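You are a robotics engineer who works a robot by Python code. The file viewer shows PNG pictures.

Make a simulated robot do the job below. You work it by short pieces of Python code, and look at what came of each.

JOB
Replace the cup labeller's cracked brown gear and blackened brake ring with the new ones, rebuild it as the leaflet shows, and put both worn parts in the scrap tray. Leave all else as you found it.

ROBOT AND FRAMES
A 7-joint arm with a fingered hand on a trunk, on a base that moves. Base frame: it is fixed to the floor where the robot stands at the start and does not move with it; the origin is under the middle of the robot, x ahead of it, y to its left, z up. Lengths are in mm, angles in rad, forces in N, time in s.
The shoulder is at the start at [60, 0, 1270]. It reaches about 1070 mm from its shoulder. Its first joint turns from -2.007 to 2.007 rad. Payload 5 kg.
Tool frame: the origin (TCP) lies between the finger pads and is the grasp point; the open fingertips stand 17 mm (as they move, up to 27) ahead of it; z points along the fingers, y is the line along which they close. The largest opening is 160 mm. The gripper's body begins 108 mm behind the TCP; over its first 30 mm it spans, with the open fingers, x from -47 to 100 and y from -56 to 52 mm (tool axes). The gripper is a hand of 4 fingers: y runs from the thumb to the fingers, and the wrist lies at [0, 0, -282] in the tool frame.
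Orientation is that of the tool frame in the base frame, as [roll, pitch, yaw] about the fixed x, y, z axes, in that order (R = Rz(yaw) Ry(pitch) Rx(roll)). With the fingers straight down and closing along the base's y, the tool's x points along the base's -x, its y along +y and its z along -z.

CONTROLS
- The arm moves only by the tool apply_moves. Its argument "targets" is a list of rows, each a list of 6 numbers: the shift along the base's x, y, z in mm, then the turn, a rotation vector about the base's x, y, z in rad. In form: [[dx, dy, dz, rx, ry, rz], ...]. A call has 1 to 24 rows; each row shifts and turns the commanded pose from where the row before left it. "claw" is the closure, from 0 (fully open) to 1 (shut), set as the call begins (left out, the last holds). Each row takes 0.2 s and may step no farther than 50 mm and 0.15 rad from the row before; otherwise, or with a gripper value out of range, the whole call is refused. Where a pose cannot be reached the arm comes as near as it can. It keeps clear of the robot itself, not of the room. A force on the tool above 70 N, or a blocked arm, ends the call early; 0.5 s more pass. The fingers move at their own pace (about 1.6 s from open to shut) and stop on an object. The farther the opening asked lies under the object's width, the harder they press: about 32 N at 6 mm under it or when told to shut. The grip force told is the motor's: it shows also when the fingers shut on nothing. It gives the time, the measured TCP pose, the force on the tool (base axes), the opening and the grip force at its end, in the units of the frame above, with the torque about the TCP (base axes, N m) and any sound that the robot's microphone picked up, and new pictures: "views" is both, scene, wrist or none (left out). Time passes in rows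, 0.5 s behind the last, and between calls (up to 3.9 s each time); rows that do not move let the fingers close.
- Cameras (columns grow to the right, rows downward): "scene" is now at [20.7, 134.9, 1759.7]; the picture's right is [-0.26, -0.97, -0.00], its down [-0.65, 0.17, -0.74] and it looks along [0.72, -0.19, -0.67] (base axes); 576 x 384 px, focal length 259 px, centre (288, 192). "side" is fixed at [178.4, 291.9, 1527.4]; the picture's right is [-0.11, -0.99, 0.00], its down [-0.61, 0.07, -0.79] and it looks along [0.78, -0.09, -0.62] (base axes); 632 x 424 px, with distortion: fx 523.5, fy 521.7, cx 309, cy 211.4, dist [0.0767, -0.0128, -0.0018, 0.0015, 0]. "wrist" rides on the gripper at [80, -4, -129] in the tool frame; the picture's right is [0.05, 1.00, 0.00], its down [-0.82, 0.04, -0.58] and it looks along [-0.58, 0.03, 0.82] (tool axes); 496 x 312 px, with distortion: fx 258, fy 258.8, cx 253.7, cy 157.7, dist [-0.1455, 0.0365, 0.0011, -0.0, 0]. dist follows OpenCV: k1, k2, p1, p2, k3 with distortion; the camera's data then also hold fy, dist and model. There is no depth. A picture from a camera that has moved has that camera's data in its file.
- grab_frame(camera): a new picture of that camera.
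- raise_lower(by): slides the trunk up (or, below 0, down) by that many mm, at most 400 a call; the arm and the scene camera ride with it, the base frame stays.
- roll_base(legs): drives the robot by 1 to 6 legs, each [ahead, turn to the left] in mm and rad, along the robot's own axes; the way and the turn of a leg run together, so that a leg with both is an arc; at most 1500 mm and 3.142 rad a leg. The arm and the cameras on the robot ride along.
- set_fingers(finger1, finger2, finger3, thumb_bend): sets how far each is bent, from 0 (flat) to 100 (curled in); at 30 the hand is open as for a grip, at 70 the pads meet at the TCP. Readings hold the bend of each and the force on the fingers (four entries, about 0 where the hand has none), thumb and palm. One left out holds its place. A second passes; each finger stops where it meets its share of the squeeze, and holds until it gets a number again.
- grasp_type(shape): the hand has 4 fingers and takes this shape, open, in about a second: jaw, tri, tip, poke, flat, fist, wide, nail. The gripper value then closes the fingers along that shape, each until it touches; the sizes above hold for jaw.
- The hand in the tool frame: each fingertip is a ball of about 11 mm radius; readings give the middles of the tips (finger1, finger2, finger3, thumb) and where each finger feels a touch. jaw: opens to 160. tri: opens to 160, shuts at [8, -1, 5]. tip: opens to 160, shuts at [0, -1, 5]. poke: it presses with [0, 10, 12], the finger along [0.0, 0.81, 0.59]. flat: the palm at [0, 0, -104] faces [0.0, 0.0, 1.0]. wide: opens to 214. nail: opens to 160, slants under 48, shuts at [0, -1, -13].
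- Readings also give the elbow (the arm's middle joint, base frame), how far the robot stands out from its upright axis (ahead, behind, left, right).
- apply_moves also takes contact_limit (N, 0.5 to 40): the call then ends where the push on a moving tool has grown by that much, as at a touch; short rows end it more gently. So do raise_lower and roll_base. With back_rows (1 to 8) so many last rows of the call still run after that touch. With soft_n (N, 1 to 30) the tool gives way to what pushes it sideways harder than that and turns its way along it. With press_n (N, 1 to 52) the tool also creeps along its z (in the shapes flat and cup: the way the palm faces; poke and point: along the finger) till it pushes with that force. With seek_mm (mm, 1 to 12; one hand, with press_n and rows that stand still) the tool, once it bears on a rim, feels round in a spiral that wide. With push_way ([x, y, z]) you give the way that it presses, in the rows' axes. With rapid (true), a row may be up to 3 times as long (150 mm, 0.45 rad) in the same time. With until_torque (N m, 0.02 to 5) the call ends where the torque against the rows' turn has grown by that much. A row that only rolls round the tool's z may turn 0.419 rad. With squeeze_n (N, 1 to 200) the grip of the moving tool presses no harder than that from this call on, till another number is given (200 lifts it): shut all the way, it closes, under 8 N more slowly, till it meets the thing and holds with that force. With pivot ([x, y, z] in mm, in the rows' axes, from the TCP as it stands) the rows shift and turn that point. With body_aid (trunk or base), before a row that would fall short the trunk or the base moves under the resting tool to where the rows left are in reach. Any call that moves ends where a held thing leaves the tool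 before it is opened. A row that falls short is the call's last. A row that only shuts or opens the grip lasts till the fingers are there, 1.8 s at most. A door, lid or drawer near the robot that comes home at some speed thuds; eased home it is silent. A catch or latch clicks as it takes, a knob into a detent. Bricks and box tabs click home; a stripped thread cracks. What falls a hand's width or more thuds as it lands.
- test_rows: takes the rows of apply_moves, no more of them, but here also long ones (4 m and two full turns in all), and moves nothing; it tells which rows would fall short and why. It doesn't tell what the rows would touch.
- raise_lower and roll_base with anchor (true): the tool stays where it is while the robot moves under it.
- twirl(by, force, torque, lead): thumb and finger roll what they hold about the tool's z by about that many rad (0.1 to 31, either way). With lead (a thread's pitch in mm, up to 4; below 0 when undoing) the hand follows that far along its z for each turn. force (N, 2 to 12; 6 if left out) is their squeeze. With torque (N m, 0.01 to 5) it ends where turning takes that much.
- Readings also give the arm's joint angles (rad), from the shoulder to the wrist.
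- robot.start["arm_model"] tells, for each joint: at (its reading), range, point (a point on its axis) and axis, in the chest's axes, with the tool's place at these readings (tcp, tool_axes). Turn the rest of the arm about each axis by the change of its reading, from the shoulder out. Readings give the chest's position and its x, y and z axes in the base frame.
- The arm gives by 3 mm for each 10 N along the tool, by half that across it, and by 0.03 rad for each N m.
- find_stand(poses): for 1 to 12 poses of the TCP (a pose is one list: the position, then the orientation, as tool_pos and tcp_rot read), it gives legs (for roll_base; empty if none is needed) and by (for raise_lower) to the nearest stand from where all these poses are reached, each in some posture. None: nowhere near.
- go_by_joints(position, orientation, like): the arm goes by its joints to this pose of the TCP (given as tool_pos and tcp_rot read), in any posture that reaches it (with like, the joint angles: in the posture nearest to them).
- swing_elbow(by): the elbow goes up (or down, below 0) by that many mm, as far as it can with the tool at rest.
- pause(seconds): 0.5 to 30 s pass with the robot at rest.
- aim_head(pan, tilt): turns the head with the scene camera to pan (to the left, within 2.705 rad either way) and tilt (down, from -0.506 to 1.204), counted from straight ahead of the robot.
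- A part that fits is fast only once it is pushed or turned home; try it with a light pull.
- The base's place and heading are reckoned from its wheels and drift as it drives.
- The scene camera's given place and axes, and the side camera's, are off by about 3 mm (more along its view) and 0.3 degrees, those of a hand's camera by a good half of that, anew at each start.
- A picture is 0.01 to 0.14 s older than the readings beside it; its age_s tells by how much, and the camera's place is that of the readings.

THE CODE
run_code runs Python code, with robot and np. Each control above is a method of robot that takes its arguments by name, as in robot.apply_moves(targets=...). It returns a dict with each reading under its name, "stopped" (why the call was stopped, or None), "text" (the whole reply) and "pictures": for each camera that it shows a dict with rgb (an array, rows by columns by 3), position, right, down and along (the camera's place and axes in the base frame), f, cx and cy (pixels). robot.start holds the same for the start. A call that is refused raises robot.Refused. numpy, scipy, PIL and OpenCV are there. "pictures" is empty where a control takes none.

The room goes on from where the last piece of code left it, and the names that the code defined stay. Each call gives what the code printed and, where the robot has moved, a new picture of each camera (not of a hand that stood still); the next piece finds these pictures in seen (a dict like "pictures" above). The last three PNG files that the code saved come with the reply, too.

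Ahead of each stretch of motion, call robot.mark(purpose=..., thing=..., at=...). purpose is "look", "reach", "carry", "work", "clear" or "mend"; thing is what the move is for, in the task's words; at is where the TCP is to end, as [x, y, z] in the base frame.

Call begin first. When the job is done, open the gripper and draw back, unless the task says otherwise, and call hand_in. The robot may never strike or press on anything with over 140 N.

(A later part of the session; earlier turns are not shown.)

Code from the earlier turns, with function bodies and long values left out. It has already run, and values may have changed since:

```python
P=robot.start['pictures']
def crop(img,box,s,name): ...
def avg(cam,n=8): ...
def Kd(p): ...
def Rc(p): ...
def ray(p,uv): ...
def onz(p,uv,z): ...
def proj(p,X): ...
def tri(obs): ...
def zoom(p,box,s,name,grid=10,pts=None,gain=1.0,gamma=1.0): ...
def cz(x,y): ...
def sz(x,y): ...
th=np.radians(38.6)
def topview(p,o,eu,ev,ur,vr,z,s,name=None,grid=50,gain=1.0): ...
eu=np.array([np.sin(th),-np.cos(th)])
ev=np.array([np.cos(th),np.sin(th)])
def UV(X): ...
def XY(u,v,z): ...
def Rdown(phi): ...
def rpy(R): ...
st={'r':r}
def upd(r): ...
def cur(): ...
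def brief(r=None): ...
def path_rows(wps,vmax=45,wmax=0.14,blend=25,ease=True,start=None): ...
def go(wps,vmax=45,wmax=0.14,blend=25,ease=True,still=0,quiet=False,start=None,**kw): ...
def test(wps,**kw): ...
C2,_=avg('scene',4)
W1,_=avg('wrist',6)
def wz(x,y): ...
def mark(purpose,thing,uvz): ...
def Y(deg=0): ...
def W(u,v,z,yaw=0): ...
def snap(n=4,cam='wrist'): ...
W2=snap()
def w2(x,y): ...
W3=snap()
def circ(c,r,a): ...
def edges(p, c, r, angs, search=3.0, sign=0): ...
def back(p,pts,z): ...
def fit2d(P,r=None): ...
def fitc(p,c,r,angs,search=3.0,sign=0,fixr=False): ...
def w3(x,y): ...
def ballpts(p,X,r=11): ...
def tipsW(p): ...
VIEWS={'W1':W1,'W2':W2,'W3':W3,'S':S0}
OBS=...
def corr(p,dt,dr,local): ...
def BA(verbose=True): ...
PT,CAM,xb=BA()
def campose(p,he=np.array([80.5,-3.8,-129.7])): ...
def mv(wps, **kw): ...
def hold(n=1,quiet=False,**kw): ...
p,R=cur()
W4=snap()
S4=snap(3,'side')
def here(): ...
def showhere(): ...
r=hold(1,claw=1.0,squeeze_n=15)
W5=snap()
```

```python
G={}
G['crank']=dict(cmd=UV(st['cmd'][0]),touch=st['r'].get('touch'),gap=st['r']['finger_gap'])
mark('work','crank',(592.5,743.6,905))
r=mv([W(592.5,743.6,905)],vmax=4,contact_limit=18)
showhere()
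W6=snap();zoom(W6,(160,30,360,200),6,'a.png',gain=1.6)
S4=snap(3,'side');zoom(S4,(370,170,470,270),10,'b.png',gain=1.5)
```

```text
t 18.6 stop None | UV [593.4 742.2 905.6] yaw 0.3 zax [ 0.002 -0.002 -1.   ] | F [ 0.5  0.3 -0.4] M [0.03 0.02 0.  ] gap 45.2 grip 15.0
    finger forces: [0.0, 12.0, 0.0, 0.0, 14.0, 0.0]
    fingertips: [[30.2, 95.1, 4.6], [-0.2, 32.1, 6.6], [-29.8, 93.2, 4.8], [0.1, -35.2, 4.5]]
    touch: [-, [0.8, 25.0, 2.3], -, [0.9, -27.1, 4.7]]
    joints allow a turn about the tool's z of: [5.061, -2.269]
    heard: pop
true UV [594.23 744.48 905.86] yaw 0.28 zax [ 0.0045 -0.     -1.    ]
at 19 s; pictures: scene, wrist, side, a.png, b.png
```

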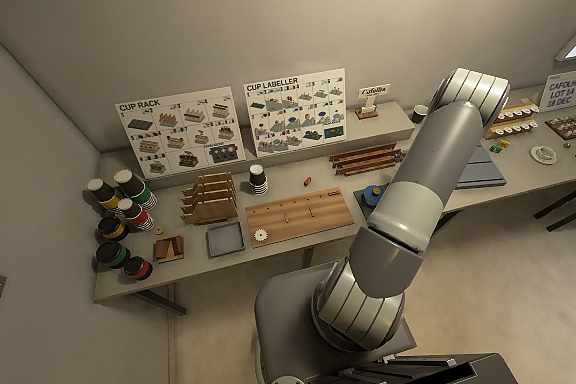

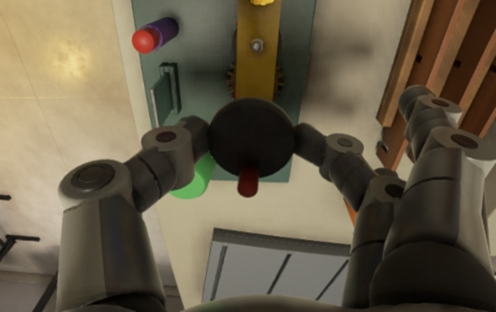

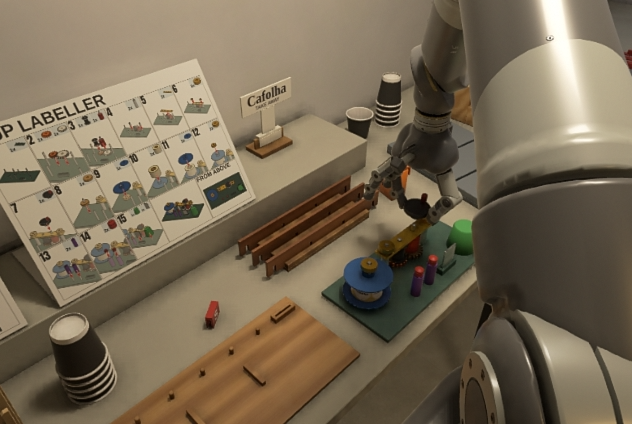

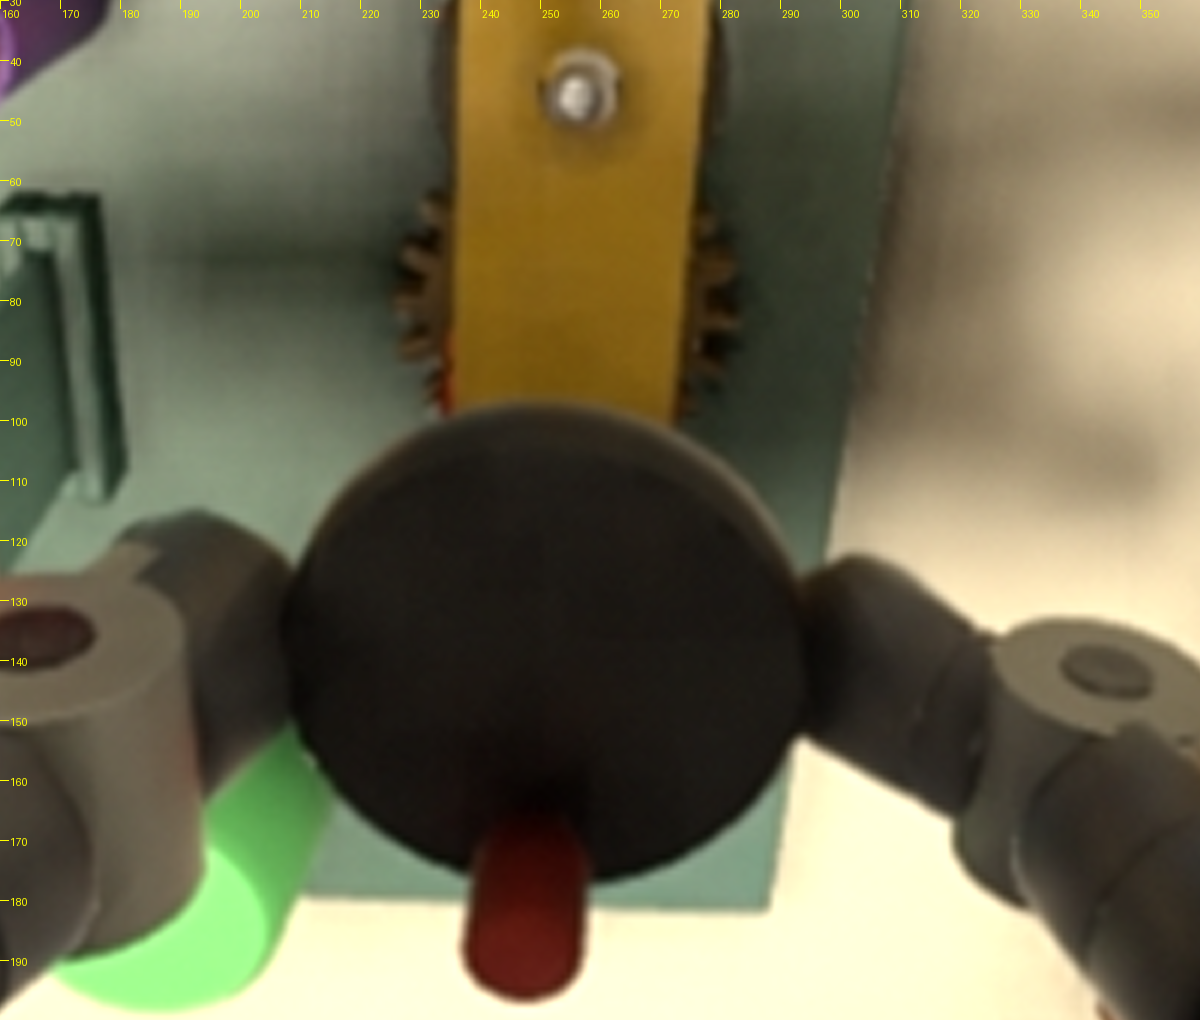

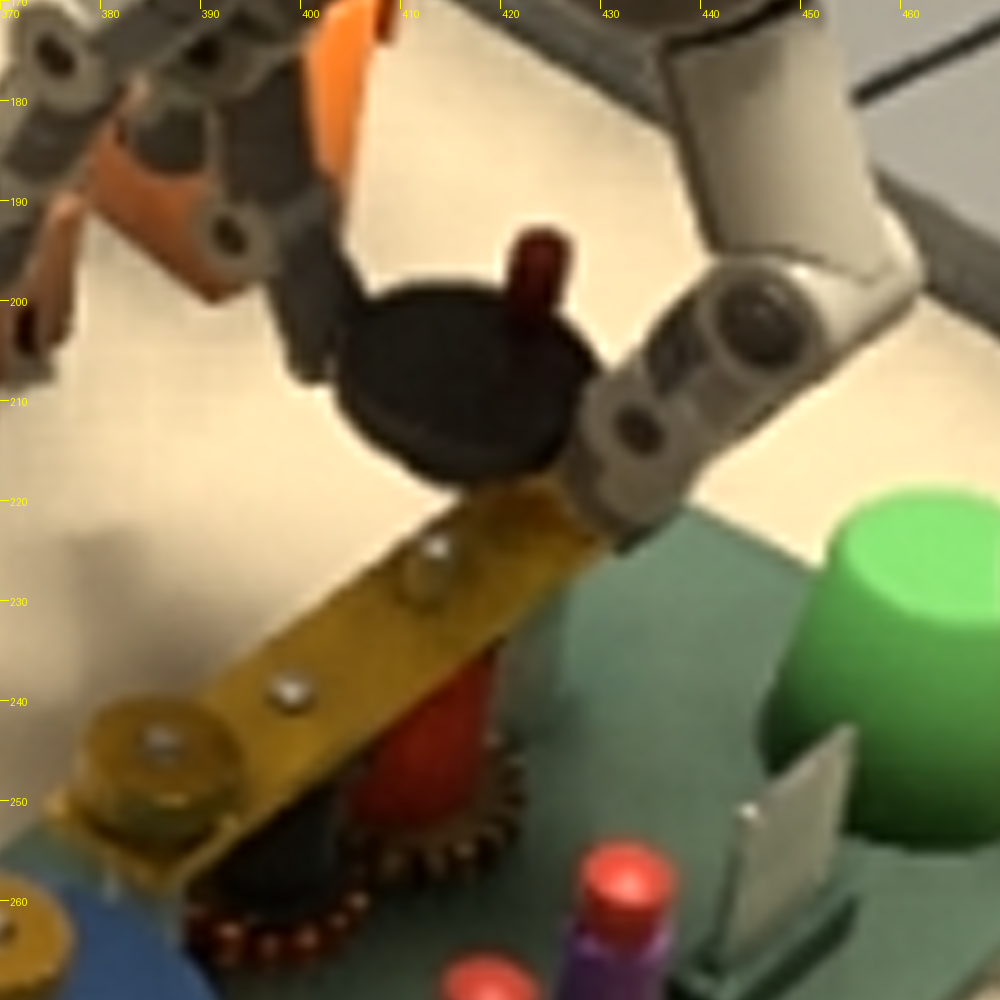

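```python
Sc=CAM['S']
topview(Sc,(0,0),eu,ev,(0,480),(600,940),787,3,'a.png',grid=20)
topview(C2,(0,0),eu,ev,(-600,400),(580,1060),787,1.5,'b.png',grid=50,gain=1.3)
pegS=[(100+708/4.5,270+283/4.5),(100+589/4.5,270+371/4.5),(100+460/4.5,270+468/4.5),(100+320/4.5,270+574/4.5)]
print([UV(onz(Sc,q,787)).round(1) for q in pegS])
```

```text
[array([234.1, 802.8, 787. ]), array([176. , 802.9, 787. ]), array([117.4, 802.5, 787. ]), array([ 58.9, 802. , 787. ])]
at 19 s; pictures: a.png, b.png
```

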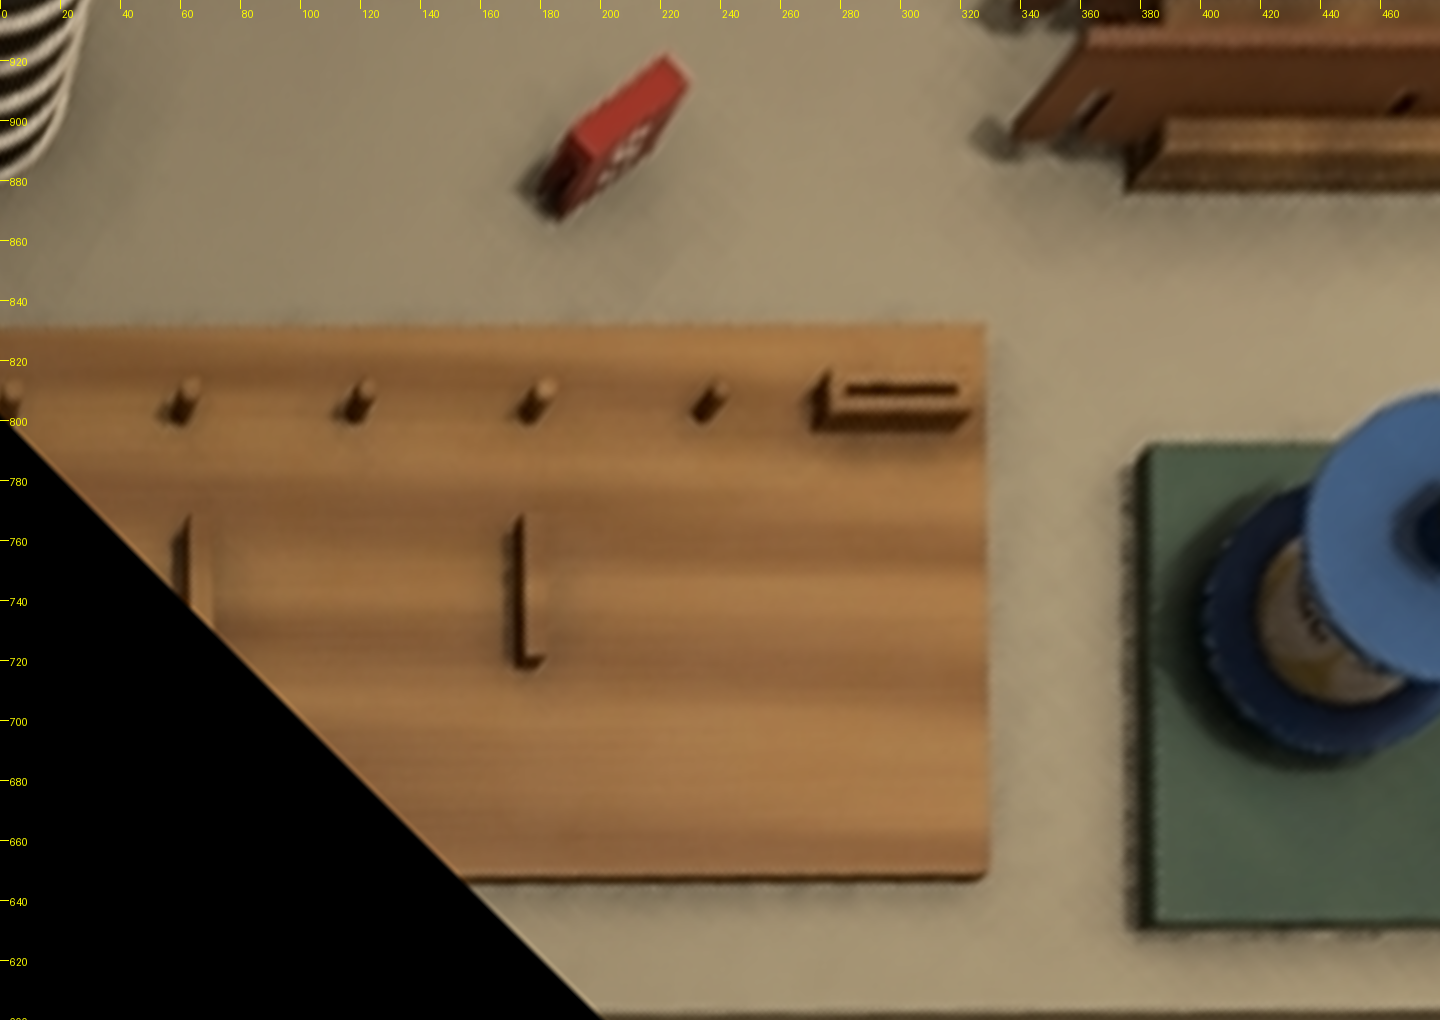

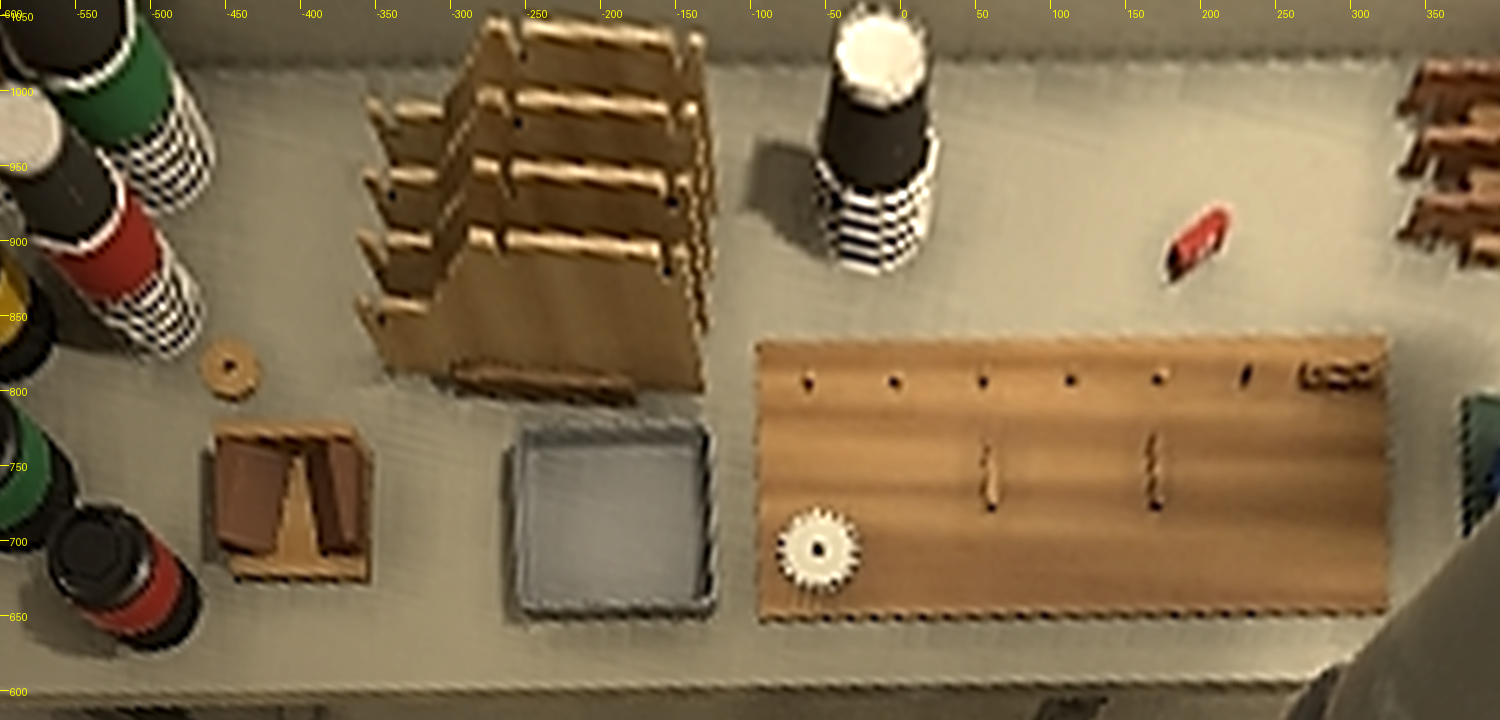

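```python
mark('carry','crank',(195,680,812))
r=mv([W(570,740,930),W(300,700,930),W(195,680,870),W(195,680,826)],blend=50)
Wb1=snap(2)
r=mv([W(195,680,802)],vmax=3,contact_limit=3,ease=False)
showhere()
Wb2=snap();zoom(Wb2,(160,30,360,220),5,'a.png',gain=1.3)
S4=snap(3,'side');zoom(S4,(240,300,380,424),8,'b.png',gain=1.3)
```

```text
t 21.5 stop None | UV [194.5 680.8 827.9] yaw -0.3 zax [-0.007 -0.    -1.   ] | F [-1.  -0.2 -0.4] M [-0.01 -0.01  0.01] gap 45.2 grip 15.1
    finger forces: [0.0, 11.5, 0.1, 0.0, 13.5, 0.0]
    fingertips: [[30.2, 95.1, 4.6], [-0.2, 32.1, 6.6], [-29.8, 93.2, 4.8], [0.1, -35.2, 4.5]]
    touch: [-, [1.0, 25.1, 1.2], -, [0.9, -26.0, 5.9]]
    joints allow a turn about the tool's z of: [4.712, -3.84]
t 23.8 stop stopped in row 9: the force on the tool changed by as much as was asked; the commanded pose now lies on the row's line, as far along as the tool got | UV [196.6 680.8 807.5] yaw -0.3 zax [-0.005  0.001 -1.   ] | F [-1.4 -0.2 -0.6] M [-0.02  0.   -0.05] gap 36.9 grip 14.5
    finger forces: [0.0, 11.4, 0.1, 0.1, 11.7, 0.0]
    fingertips: [[30.2, 95.1, 4.6], [-0.8, 23.9, 5.1], [-29.8, 93.2, 4.8], [-0.3, -31.3, 3.5]]
    touch: [-, [1.5, 20.3, 1.7], -, [2.5, -20.9, 1.6]]
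    joints allow a turn about the tool's z of: [4.712, -4.014]
    stopped in row 9: the force on the tool changed by as much as was asked; the commanded pose now lies on the row's line, as far along as the tool got
true UV [196.33 680.99 807.27] yaw -0.26 zax [-0.0053 -0.0029 -1.    ]
at 24 s; pictures: scene, wrist, side, a.png, b.png
```

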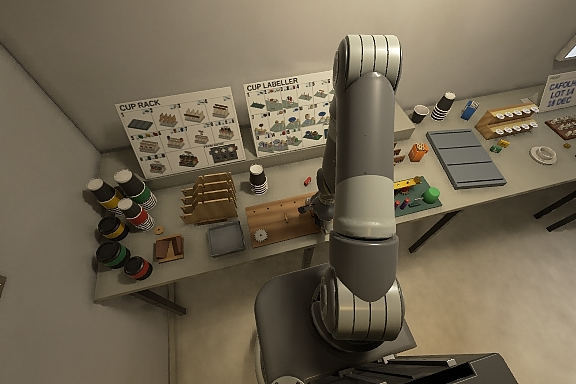

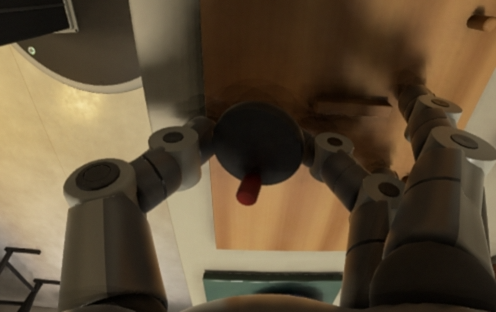

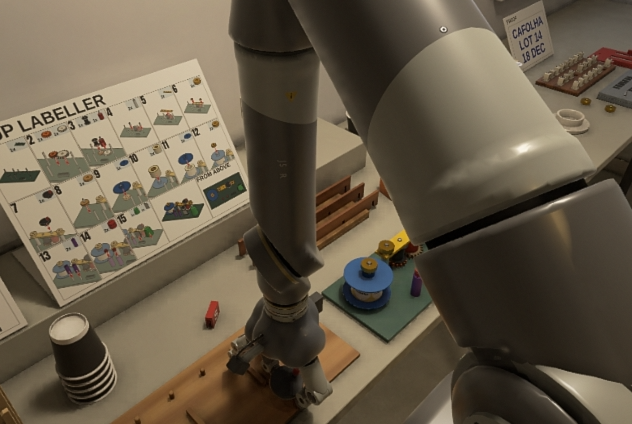

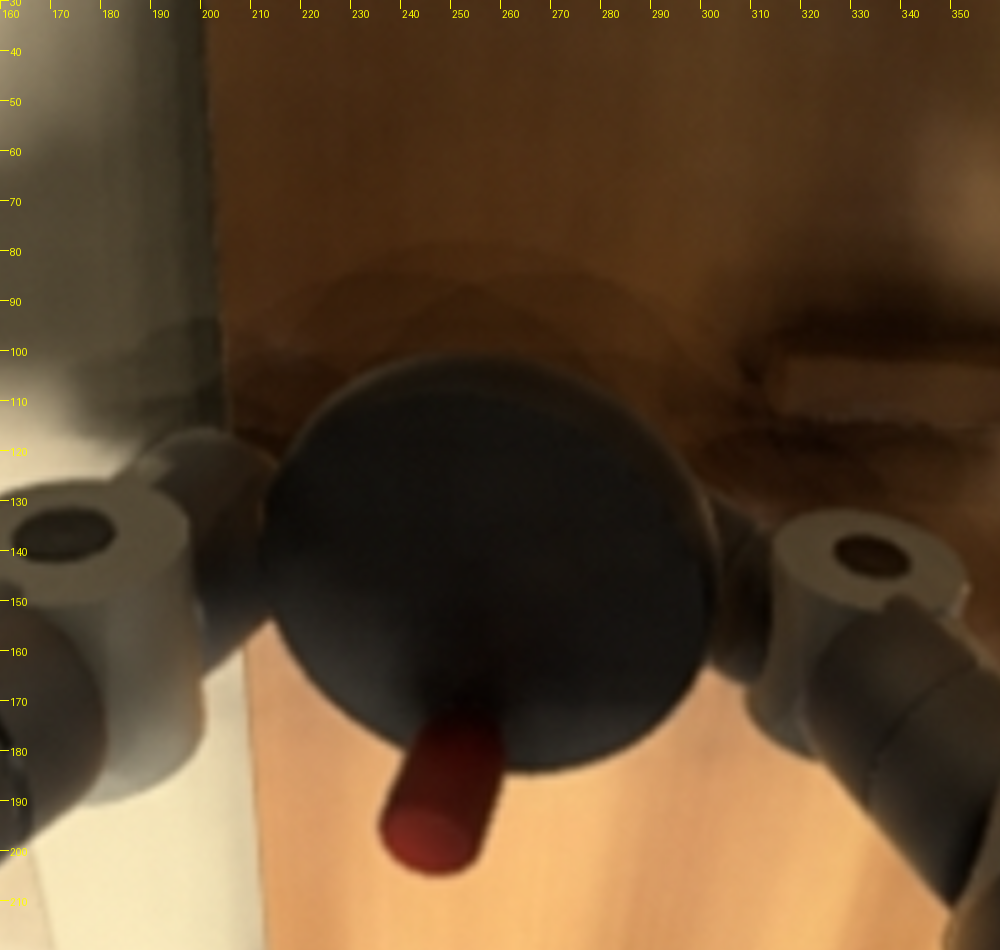

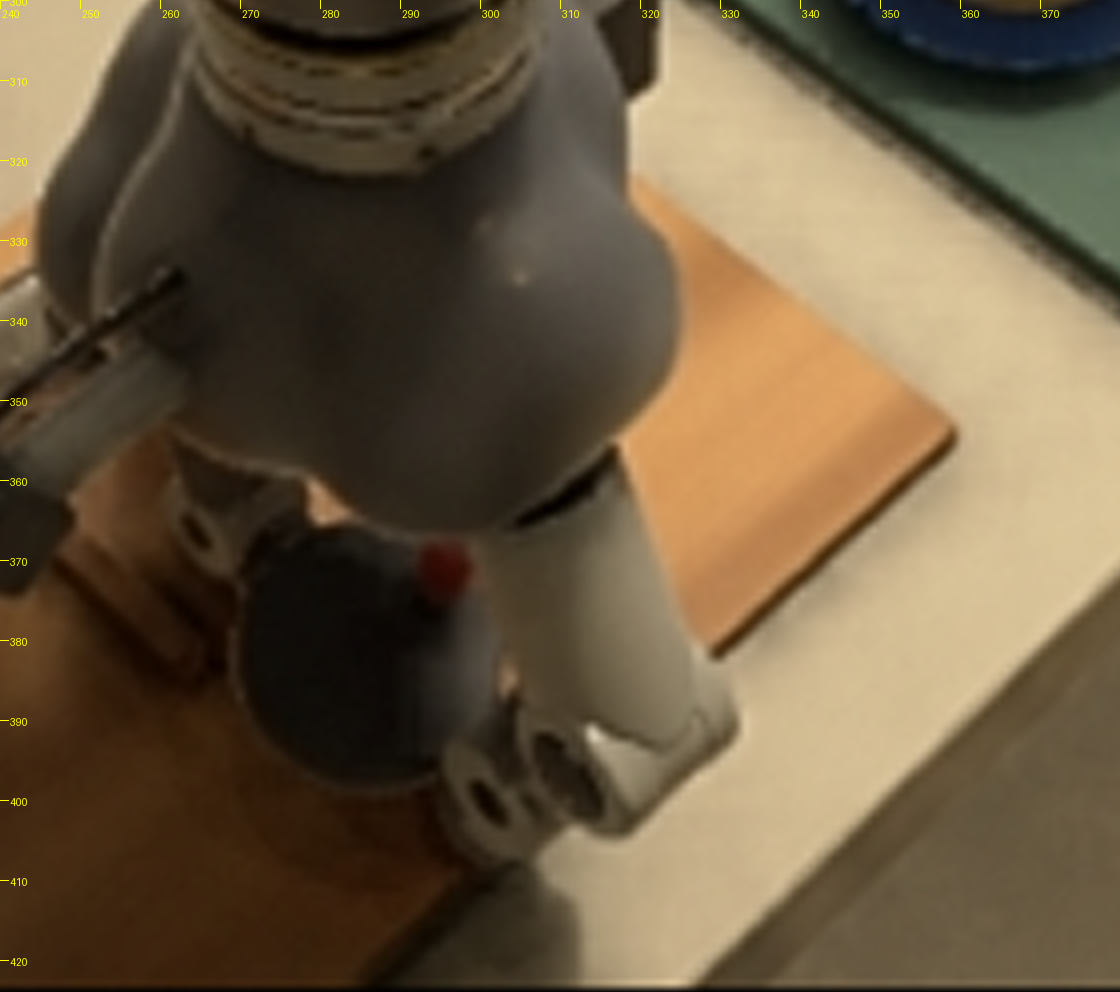

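```python
mark('clear','crank',(196,680,850))
r=hold(2,claw=0.57)
Wb3=snap();zoom(Wb3,(160,30,360,220),5,'a.png',gain=1.6)
S4=snap(3,'side');zoom(S4,(240,300,380,424),8,'b.png',gain=1.3)
```

```text
t 25.4 stop None | UV [196.6 680.8 807.6] yaw -0.3 zax [-0.005  0.001 -1.   ] | F [-0.7  0.1  1.4] M [-0.01 -0.01 -0.02] gap 67.8 grip 0.0
    mean force: [0.09, -0.09, -0.06]
    finger forces: [0.0, 0.1, 0.1, 0.0, 0.1, 0.0]
    fingertips: [[30.1, 124.2, -14.4], [0.1, 44.0, 6.3], [-30.4, 124.5, -14.2], [0.3, -46.8, 3.9]]
    joints allow a turn about the tool's z of: [4.712, -4.014]
at 26 s; pictures: scene, wrist, side, a.png, b.png
```

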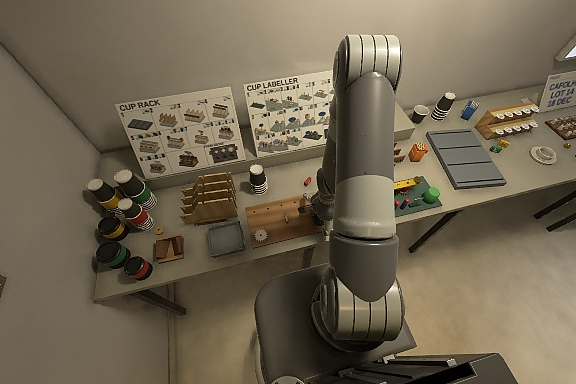

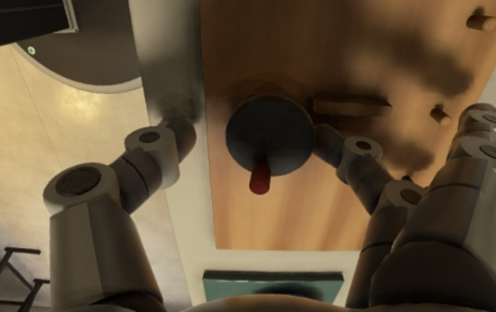

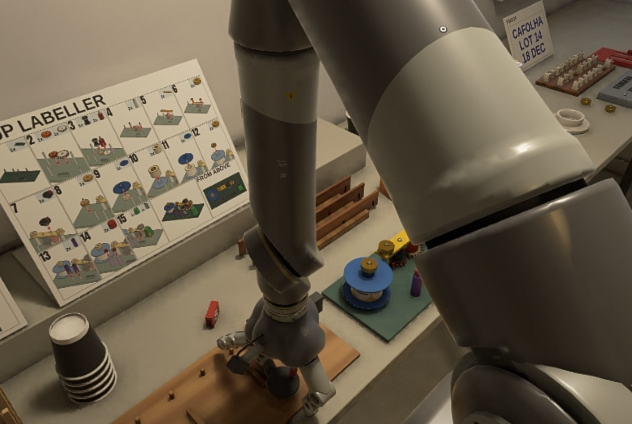

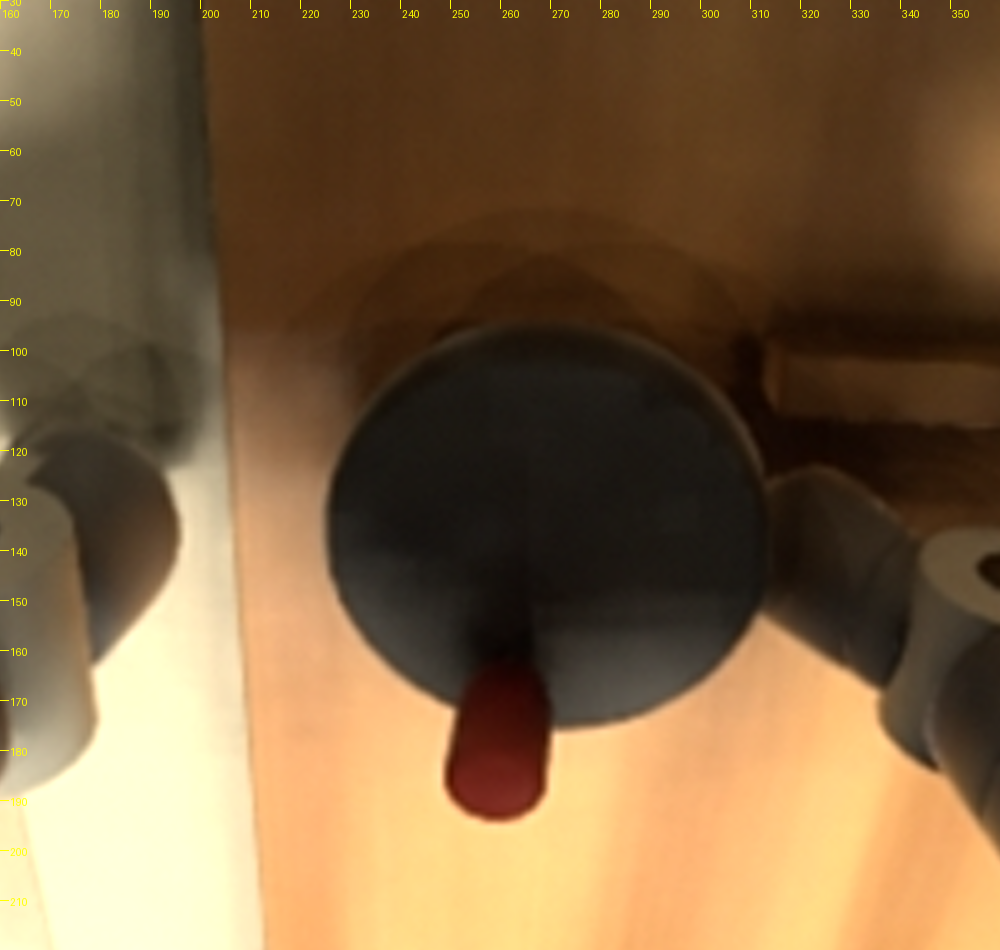

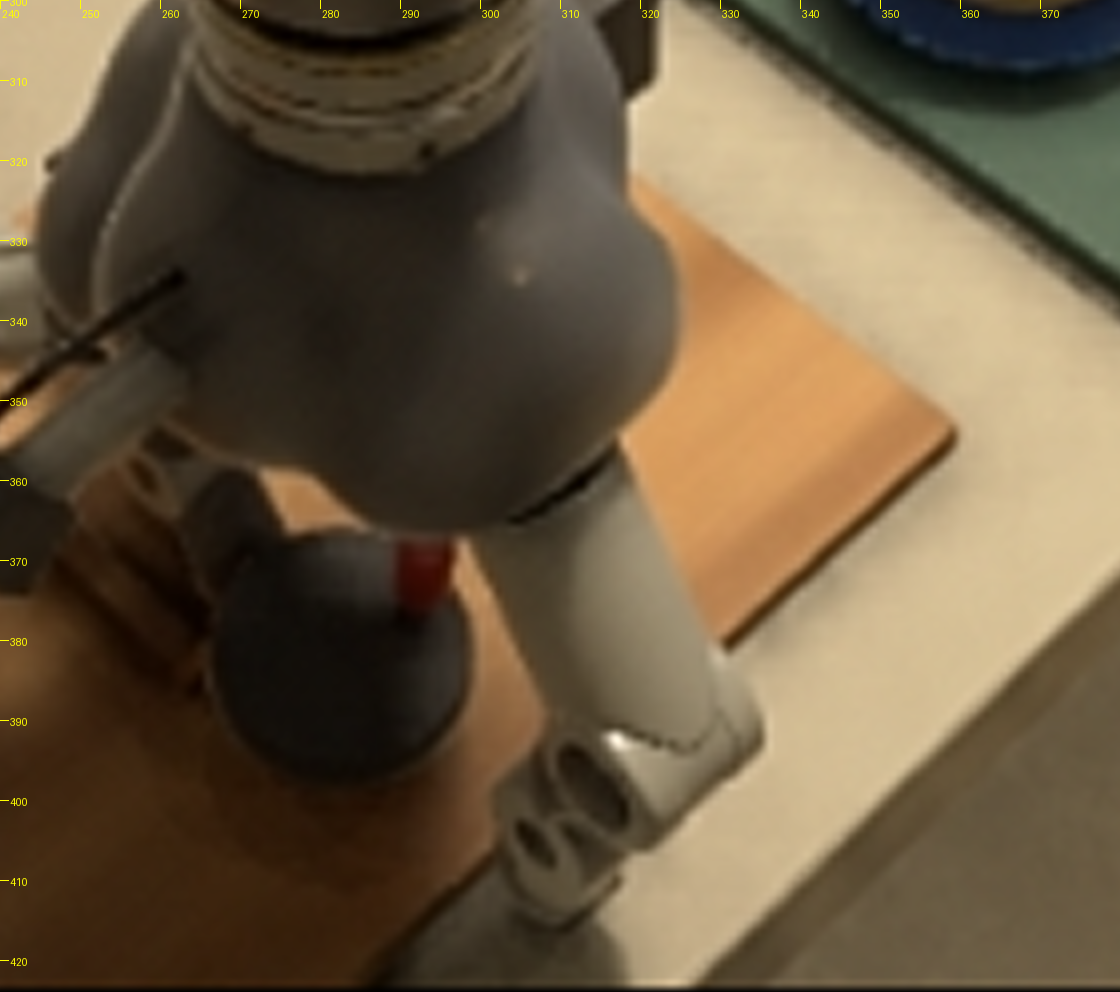

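```python
st['cmd']=(XY(196,680.5,807.5),Y(0))
mark('clear','crank',(196,688,860))
r=mv([W(196,687,809),W(196,688,860)],blend=4,vmax=25,quiet=True)
Wb4=snap(3)
mark('reach','left bridge nut',(507,742,862))
r=mv([W(230,700,920),W(470,742,930),W(507,742.5,905)],blend=50,claw=0.72)
W7=snap();showhere()
zoom(Wb4,(160,0,400,200),4,'b.png',gain=1.3)
zoom(W7,(180,20,340,240),5,'a.png',gain=1.3)
S4=snap(3,'side');zoom(S4,(340,180,470,310),8,'c.png',gain=1.3)
```

```text
t 29.0 stop None | UV [507.3 740.8 904.4] yaw -0.2 zax [-0.003  0.003 -1.   ] | F [-0.5 -0.3 -0.5] M [-0.    0.01 -0.01] gap 44.6 grip 0.1
    finger forces: [0.0, 0.0, 0.1, 0.1, 0.1, 0.0]
    fingertips: [[30.4, 123.8, -15.0], [0.2, 31.9, 6.2], [-30.2, 124.2, -14.6], [0.1, -34.5, 4.3]]
    joints allow a turn about the tool's z of: [5.061, -2.443]
true UV [506.73 741.73 903.99] yaw -0.16 zax [-5.1e-03  1.0e-04 -1.0e+00]
at 29 s; pictures: scene, wrist, side, b.png, a.png, c.png
```

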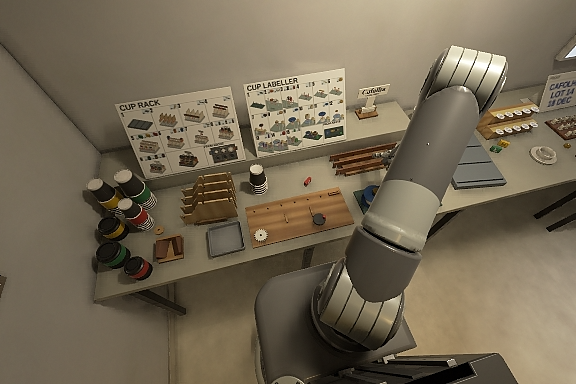

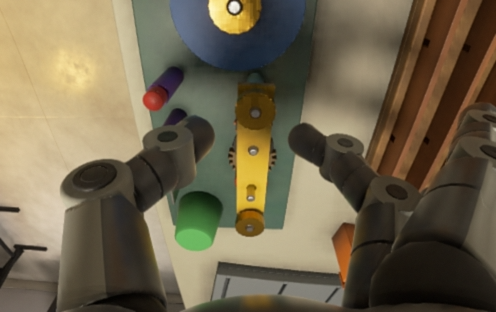

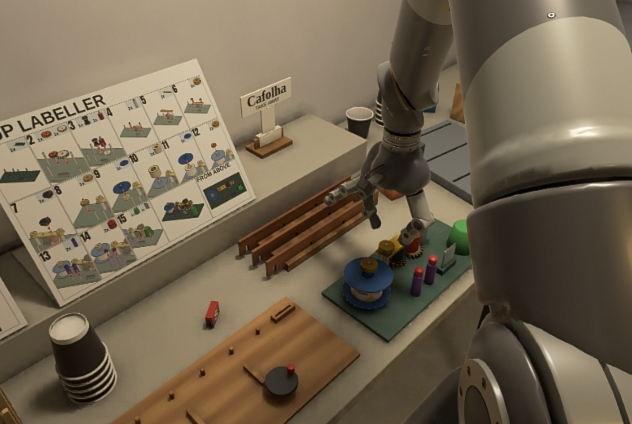

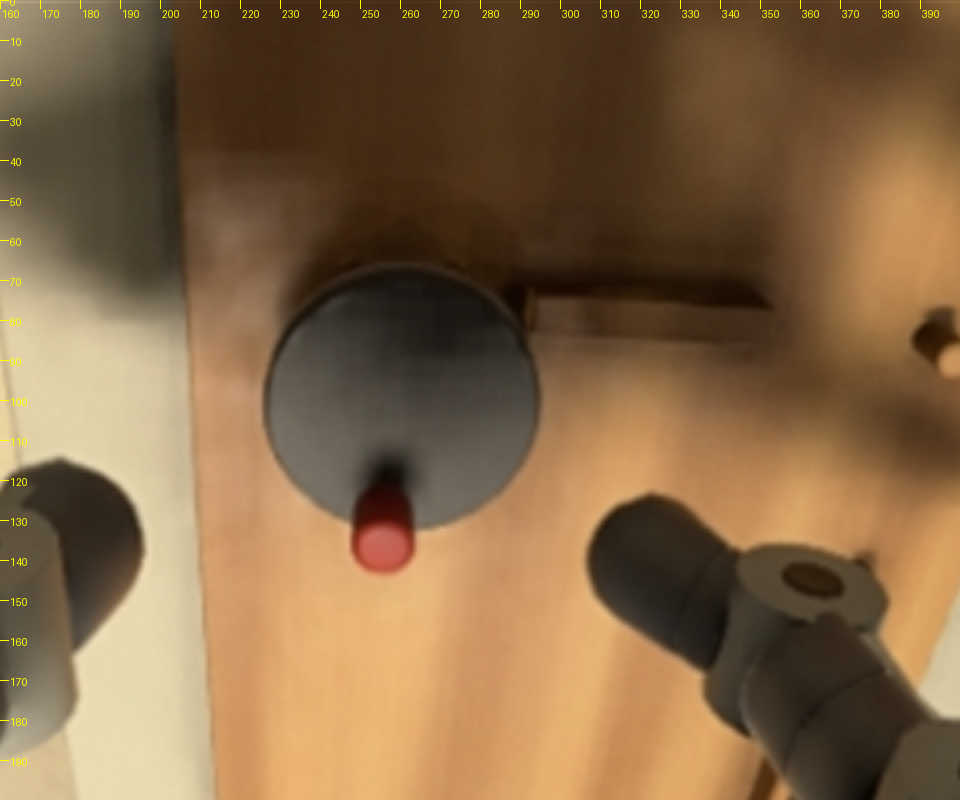

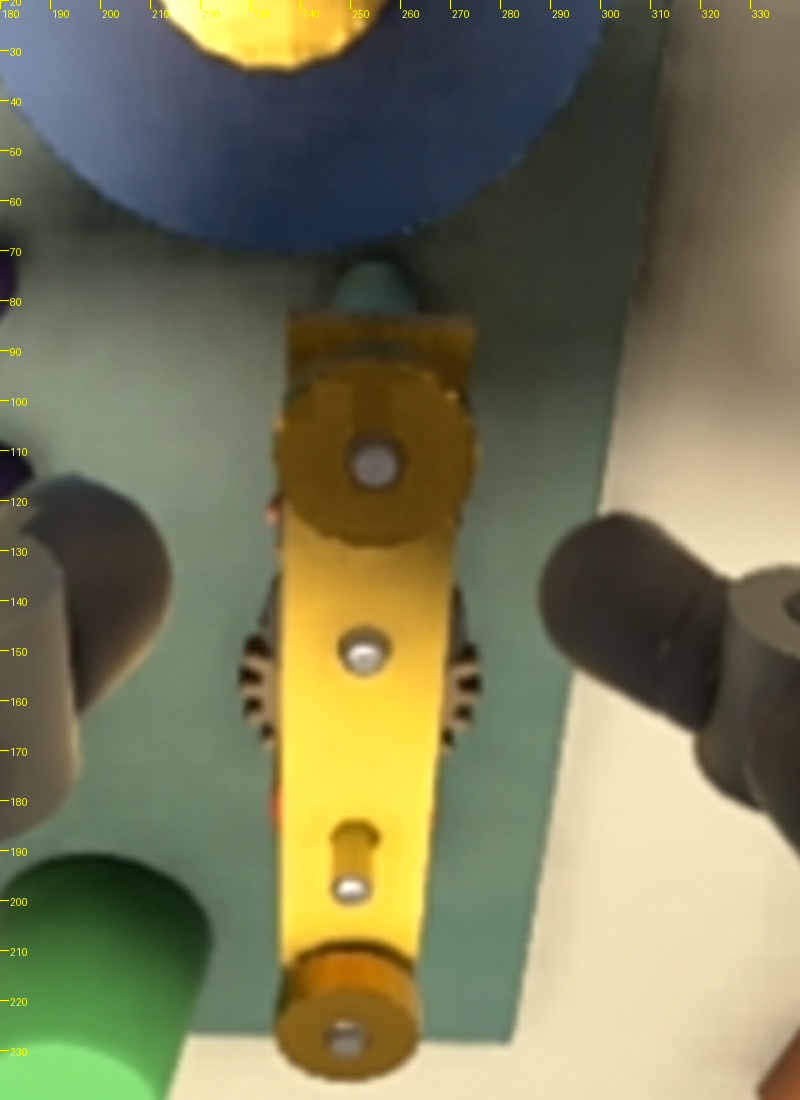

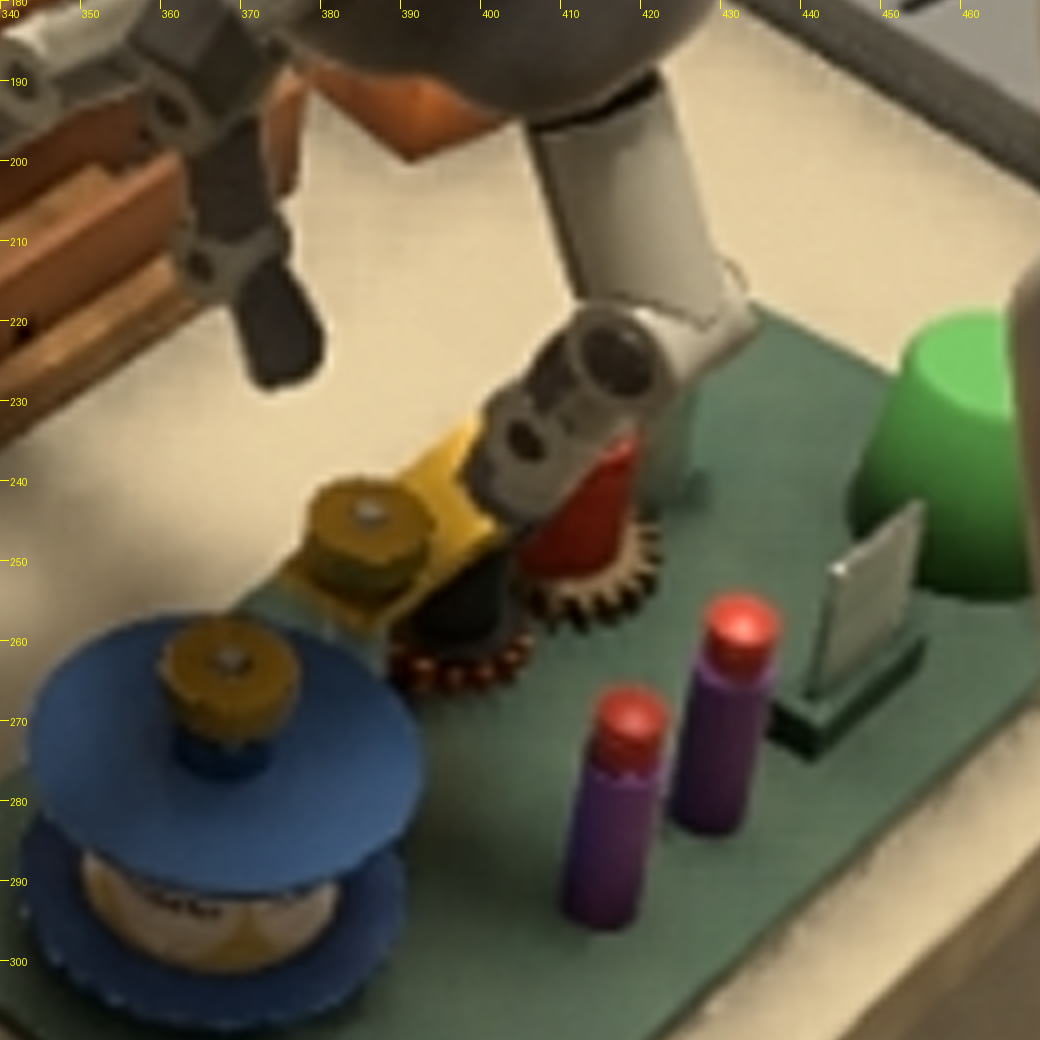

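```python
def w7(x,y): return (180+x/5,20+y/5)
VIEWS['W7']=W7;VIEWS['W4']=W4
OBS=[o for o in OBS if not (o[1]=='nutB' and o[0] in('W2','W3'))]
OBS+=[('W7','nutA',w7(374,466),0.4),('W7','pin',w7(364,655),0.5),('W7','nutB',w7(346,1040),0.4),('W7','cBR',w7(512,1042),0.5),('W7','shaft',w7(351,888),0.4),('S','shaft',(370+435/10,170+548/10),0.4),
('W4','crank',(254.2,137.5),0.6),('W4','knob',(160+555/6,60+753/6),0.6)]
PT,CAM,xb=BA()
aa=np.r_[np.arange(-110,111,8)]
for z in (855,858,861):
    for nm in ('W1','W2','W7'):
        c0=UV(onz(CAM[nm],proj(CAM[nm],XY(*PT['nutA']))[0],z))
        c,r_,res,e=fitc(CAM[nm],c0,14.5,aa,2);print(z,nm,c.round(1),round(r_,2),round(res,2))
```

```text
cost 15.55421003891588 160 handeye [-0.6  0.3  0.3  2.4 -0.9  0.9] [1.1 0.9 1.8 2.3 2.3 3. ] side [ 0.  -1.  -2.   0.8  6.4  2.6]
[[-0.2  0.1 -0.2  0.3  0.2 -0. ]
 [ 0.5 -0.1  0.2 -0.2 -0.5  0.3]
 [-0.6  0.1 -0.1  0.1  0.5 -0.3]
 [-0.5  0.2 -0.3  0.2  0.4 -0.2]
 [ 0.8 -0.2  0.4 -0.2 -0.4  0.1]]
cBR [720.2 792.9 788.6] 2.3
cF [384.  633.2 788.6] 2.3
cL [382.1 790.5 788.6] 2.3
cR [721.2 633.9 788.6] 2.3
cap1 [504.  664.7 853.9] 1.8
cap2 [546.8 664.7 853.9] 1.8
crank [589.3 742.3 873.4] 2.2
flange [434.6 726.4 845.3] 2.4
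green [678.9 678.2 844.9] 2.3
knob [609.  742.5 892.7] 2.2
nutA [506.7 742.  862.4] 2.1
nutB [632.5 742.5 862.3] 2.1
nutS [437.3 726.8 871.1] 1.9
pin [548.9 742.2 848.3] 2.0
shaft [591.8 742.  860.8] 2.5
855 W1 [510.5 742.4 855. ] 15.15 0.16
855 W2 [509. 742. 855.] 15.15 0.22
855 W7 [509.2 742.1 855. ] 15.19 0.16
858 W1 [508.8 742.1 858. ] 15.03 0.16
858 W2 [508.  741.8 858. ] 15.0 0.22
858 W7 [507.8 742.1 858. ] 14.94 0.17
861 W1 [507.1 741.8 861. ] 14.89 0.15
861 W2 [507.  741.6 861. ] 14.8 0.21
861 W7 [506.4 742.  861. ] 14.68 0.17
at 29 s; pictures: none, as the robot has not moved
```

```python
r=mv([W(507.5,742.7,885),W(507.5,742.7,860)],vmax=20)
showhere()
W8=snap();zoom(W8,(190,70,320,190),8,'a.png',gain=1.3)
mark('work','left bridge nut',(507.5,742.7,864))
r=upd(robot.twirl(by=-6.3,lead=-2,force=6));print(r['text']);st['cmd']=None
showhere()
W9=snap();zoom(W9,(190,70,320,190),8,'b.png',gain=1.3)
S4=snap(3,'side');zoom(S4,(350,200,430,280),12,'c.png',gain=1.3)
```

```text
t 30.3 stop None | UV [507.1 743.2 859.9] yaw -0.1 zax [-0.002  0.001 -1.   ] | F [ 0.3 -0.2  0.2] M [0.02 0.01 0.02] gap 44.6 grip 0.1
    finger forces: [0.0, 0.0, 0.1, 0.0, 0.0, 0.0]
    fingertips: [[30.4, 123.8, -15.0], [0.2, 31.9, 6.2], [-30.2, 124.2, -14.6], [0.1, -34.5, 4.3]]
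    joints allow a turn about the tool's z of: [5.061, -2.618]
true UV [506.61 744.35 859.21] yaw -0.26 zax [-3.6e-03 -3.0e-04 -1.0e+00]
time_s: 98.0
tool_pos: [896.2, 65.3, 868.1]
tcp_rot: [3.131, -0.054, 2.229]
force: [0.0, 0.0, -0.4]
mean force: [-0.03, -0.17, -0.02]
moment: [0.0, -0.03, -0.01]
finger_gap: 55.0
finger_force: 0.0
shape: tip
bend: [4.0, 56.0, 3.0, 56.0]
finger forces: [0.1, 0.0, 0.0, 0.1, 0.1, 0.0]
fingertips: [[30.6, 121.8, -11.6], [-0.1, 38.9, 7.1], [-30.1, 120.8, -12.4], [-0.2, -39.7, 4.3]]
joint angles: [0.833, 0.988, 0.038, 1.548, -0.171, 0.738, -1.0]
elbow: [646.9, 78.9, 1451.7]
trunk travel left (down, up): [-879.0, 111.0]
robot x, y, heading: [263.3, 95.1, 0.673]
stands out: [616.0, 302.0, 345.0, 496.0]
chest position: [258.9, 91.0, 1268.9]
chest axes: [[0.78, 0.6258, -0.0001], [-0.6258, 0.78, 0.0001], [0.0001, -0.0001, 1.0]]
head pan, tilt: [-0.248, 0.998]
fingers rolled: -6.301
strokes: 7
true UV [507.34 740.76 866.52] yaw -0.9 zax [-0.0521  0.0114 -0.9986]
at 98 s; pictures: scene, wrist, side, a.png, b.png, c.png
```

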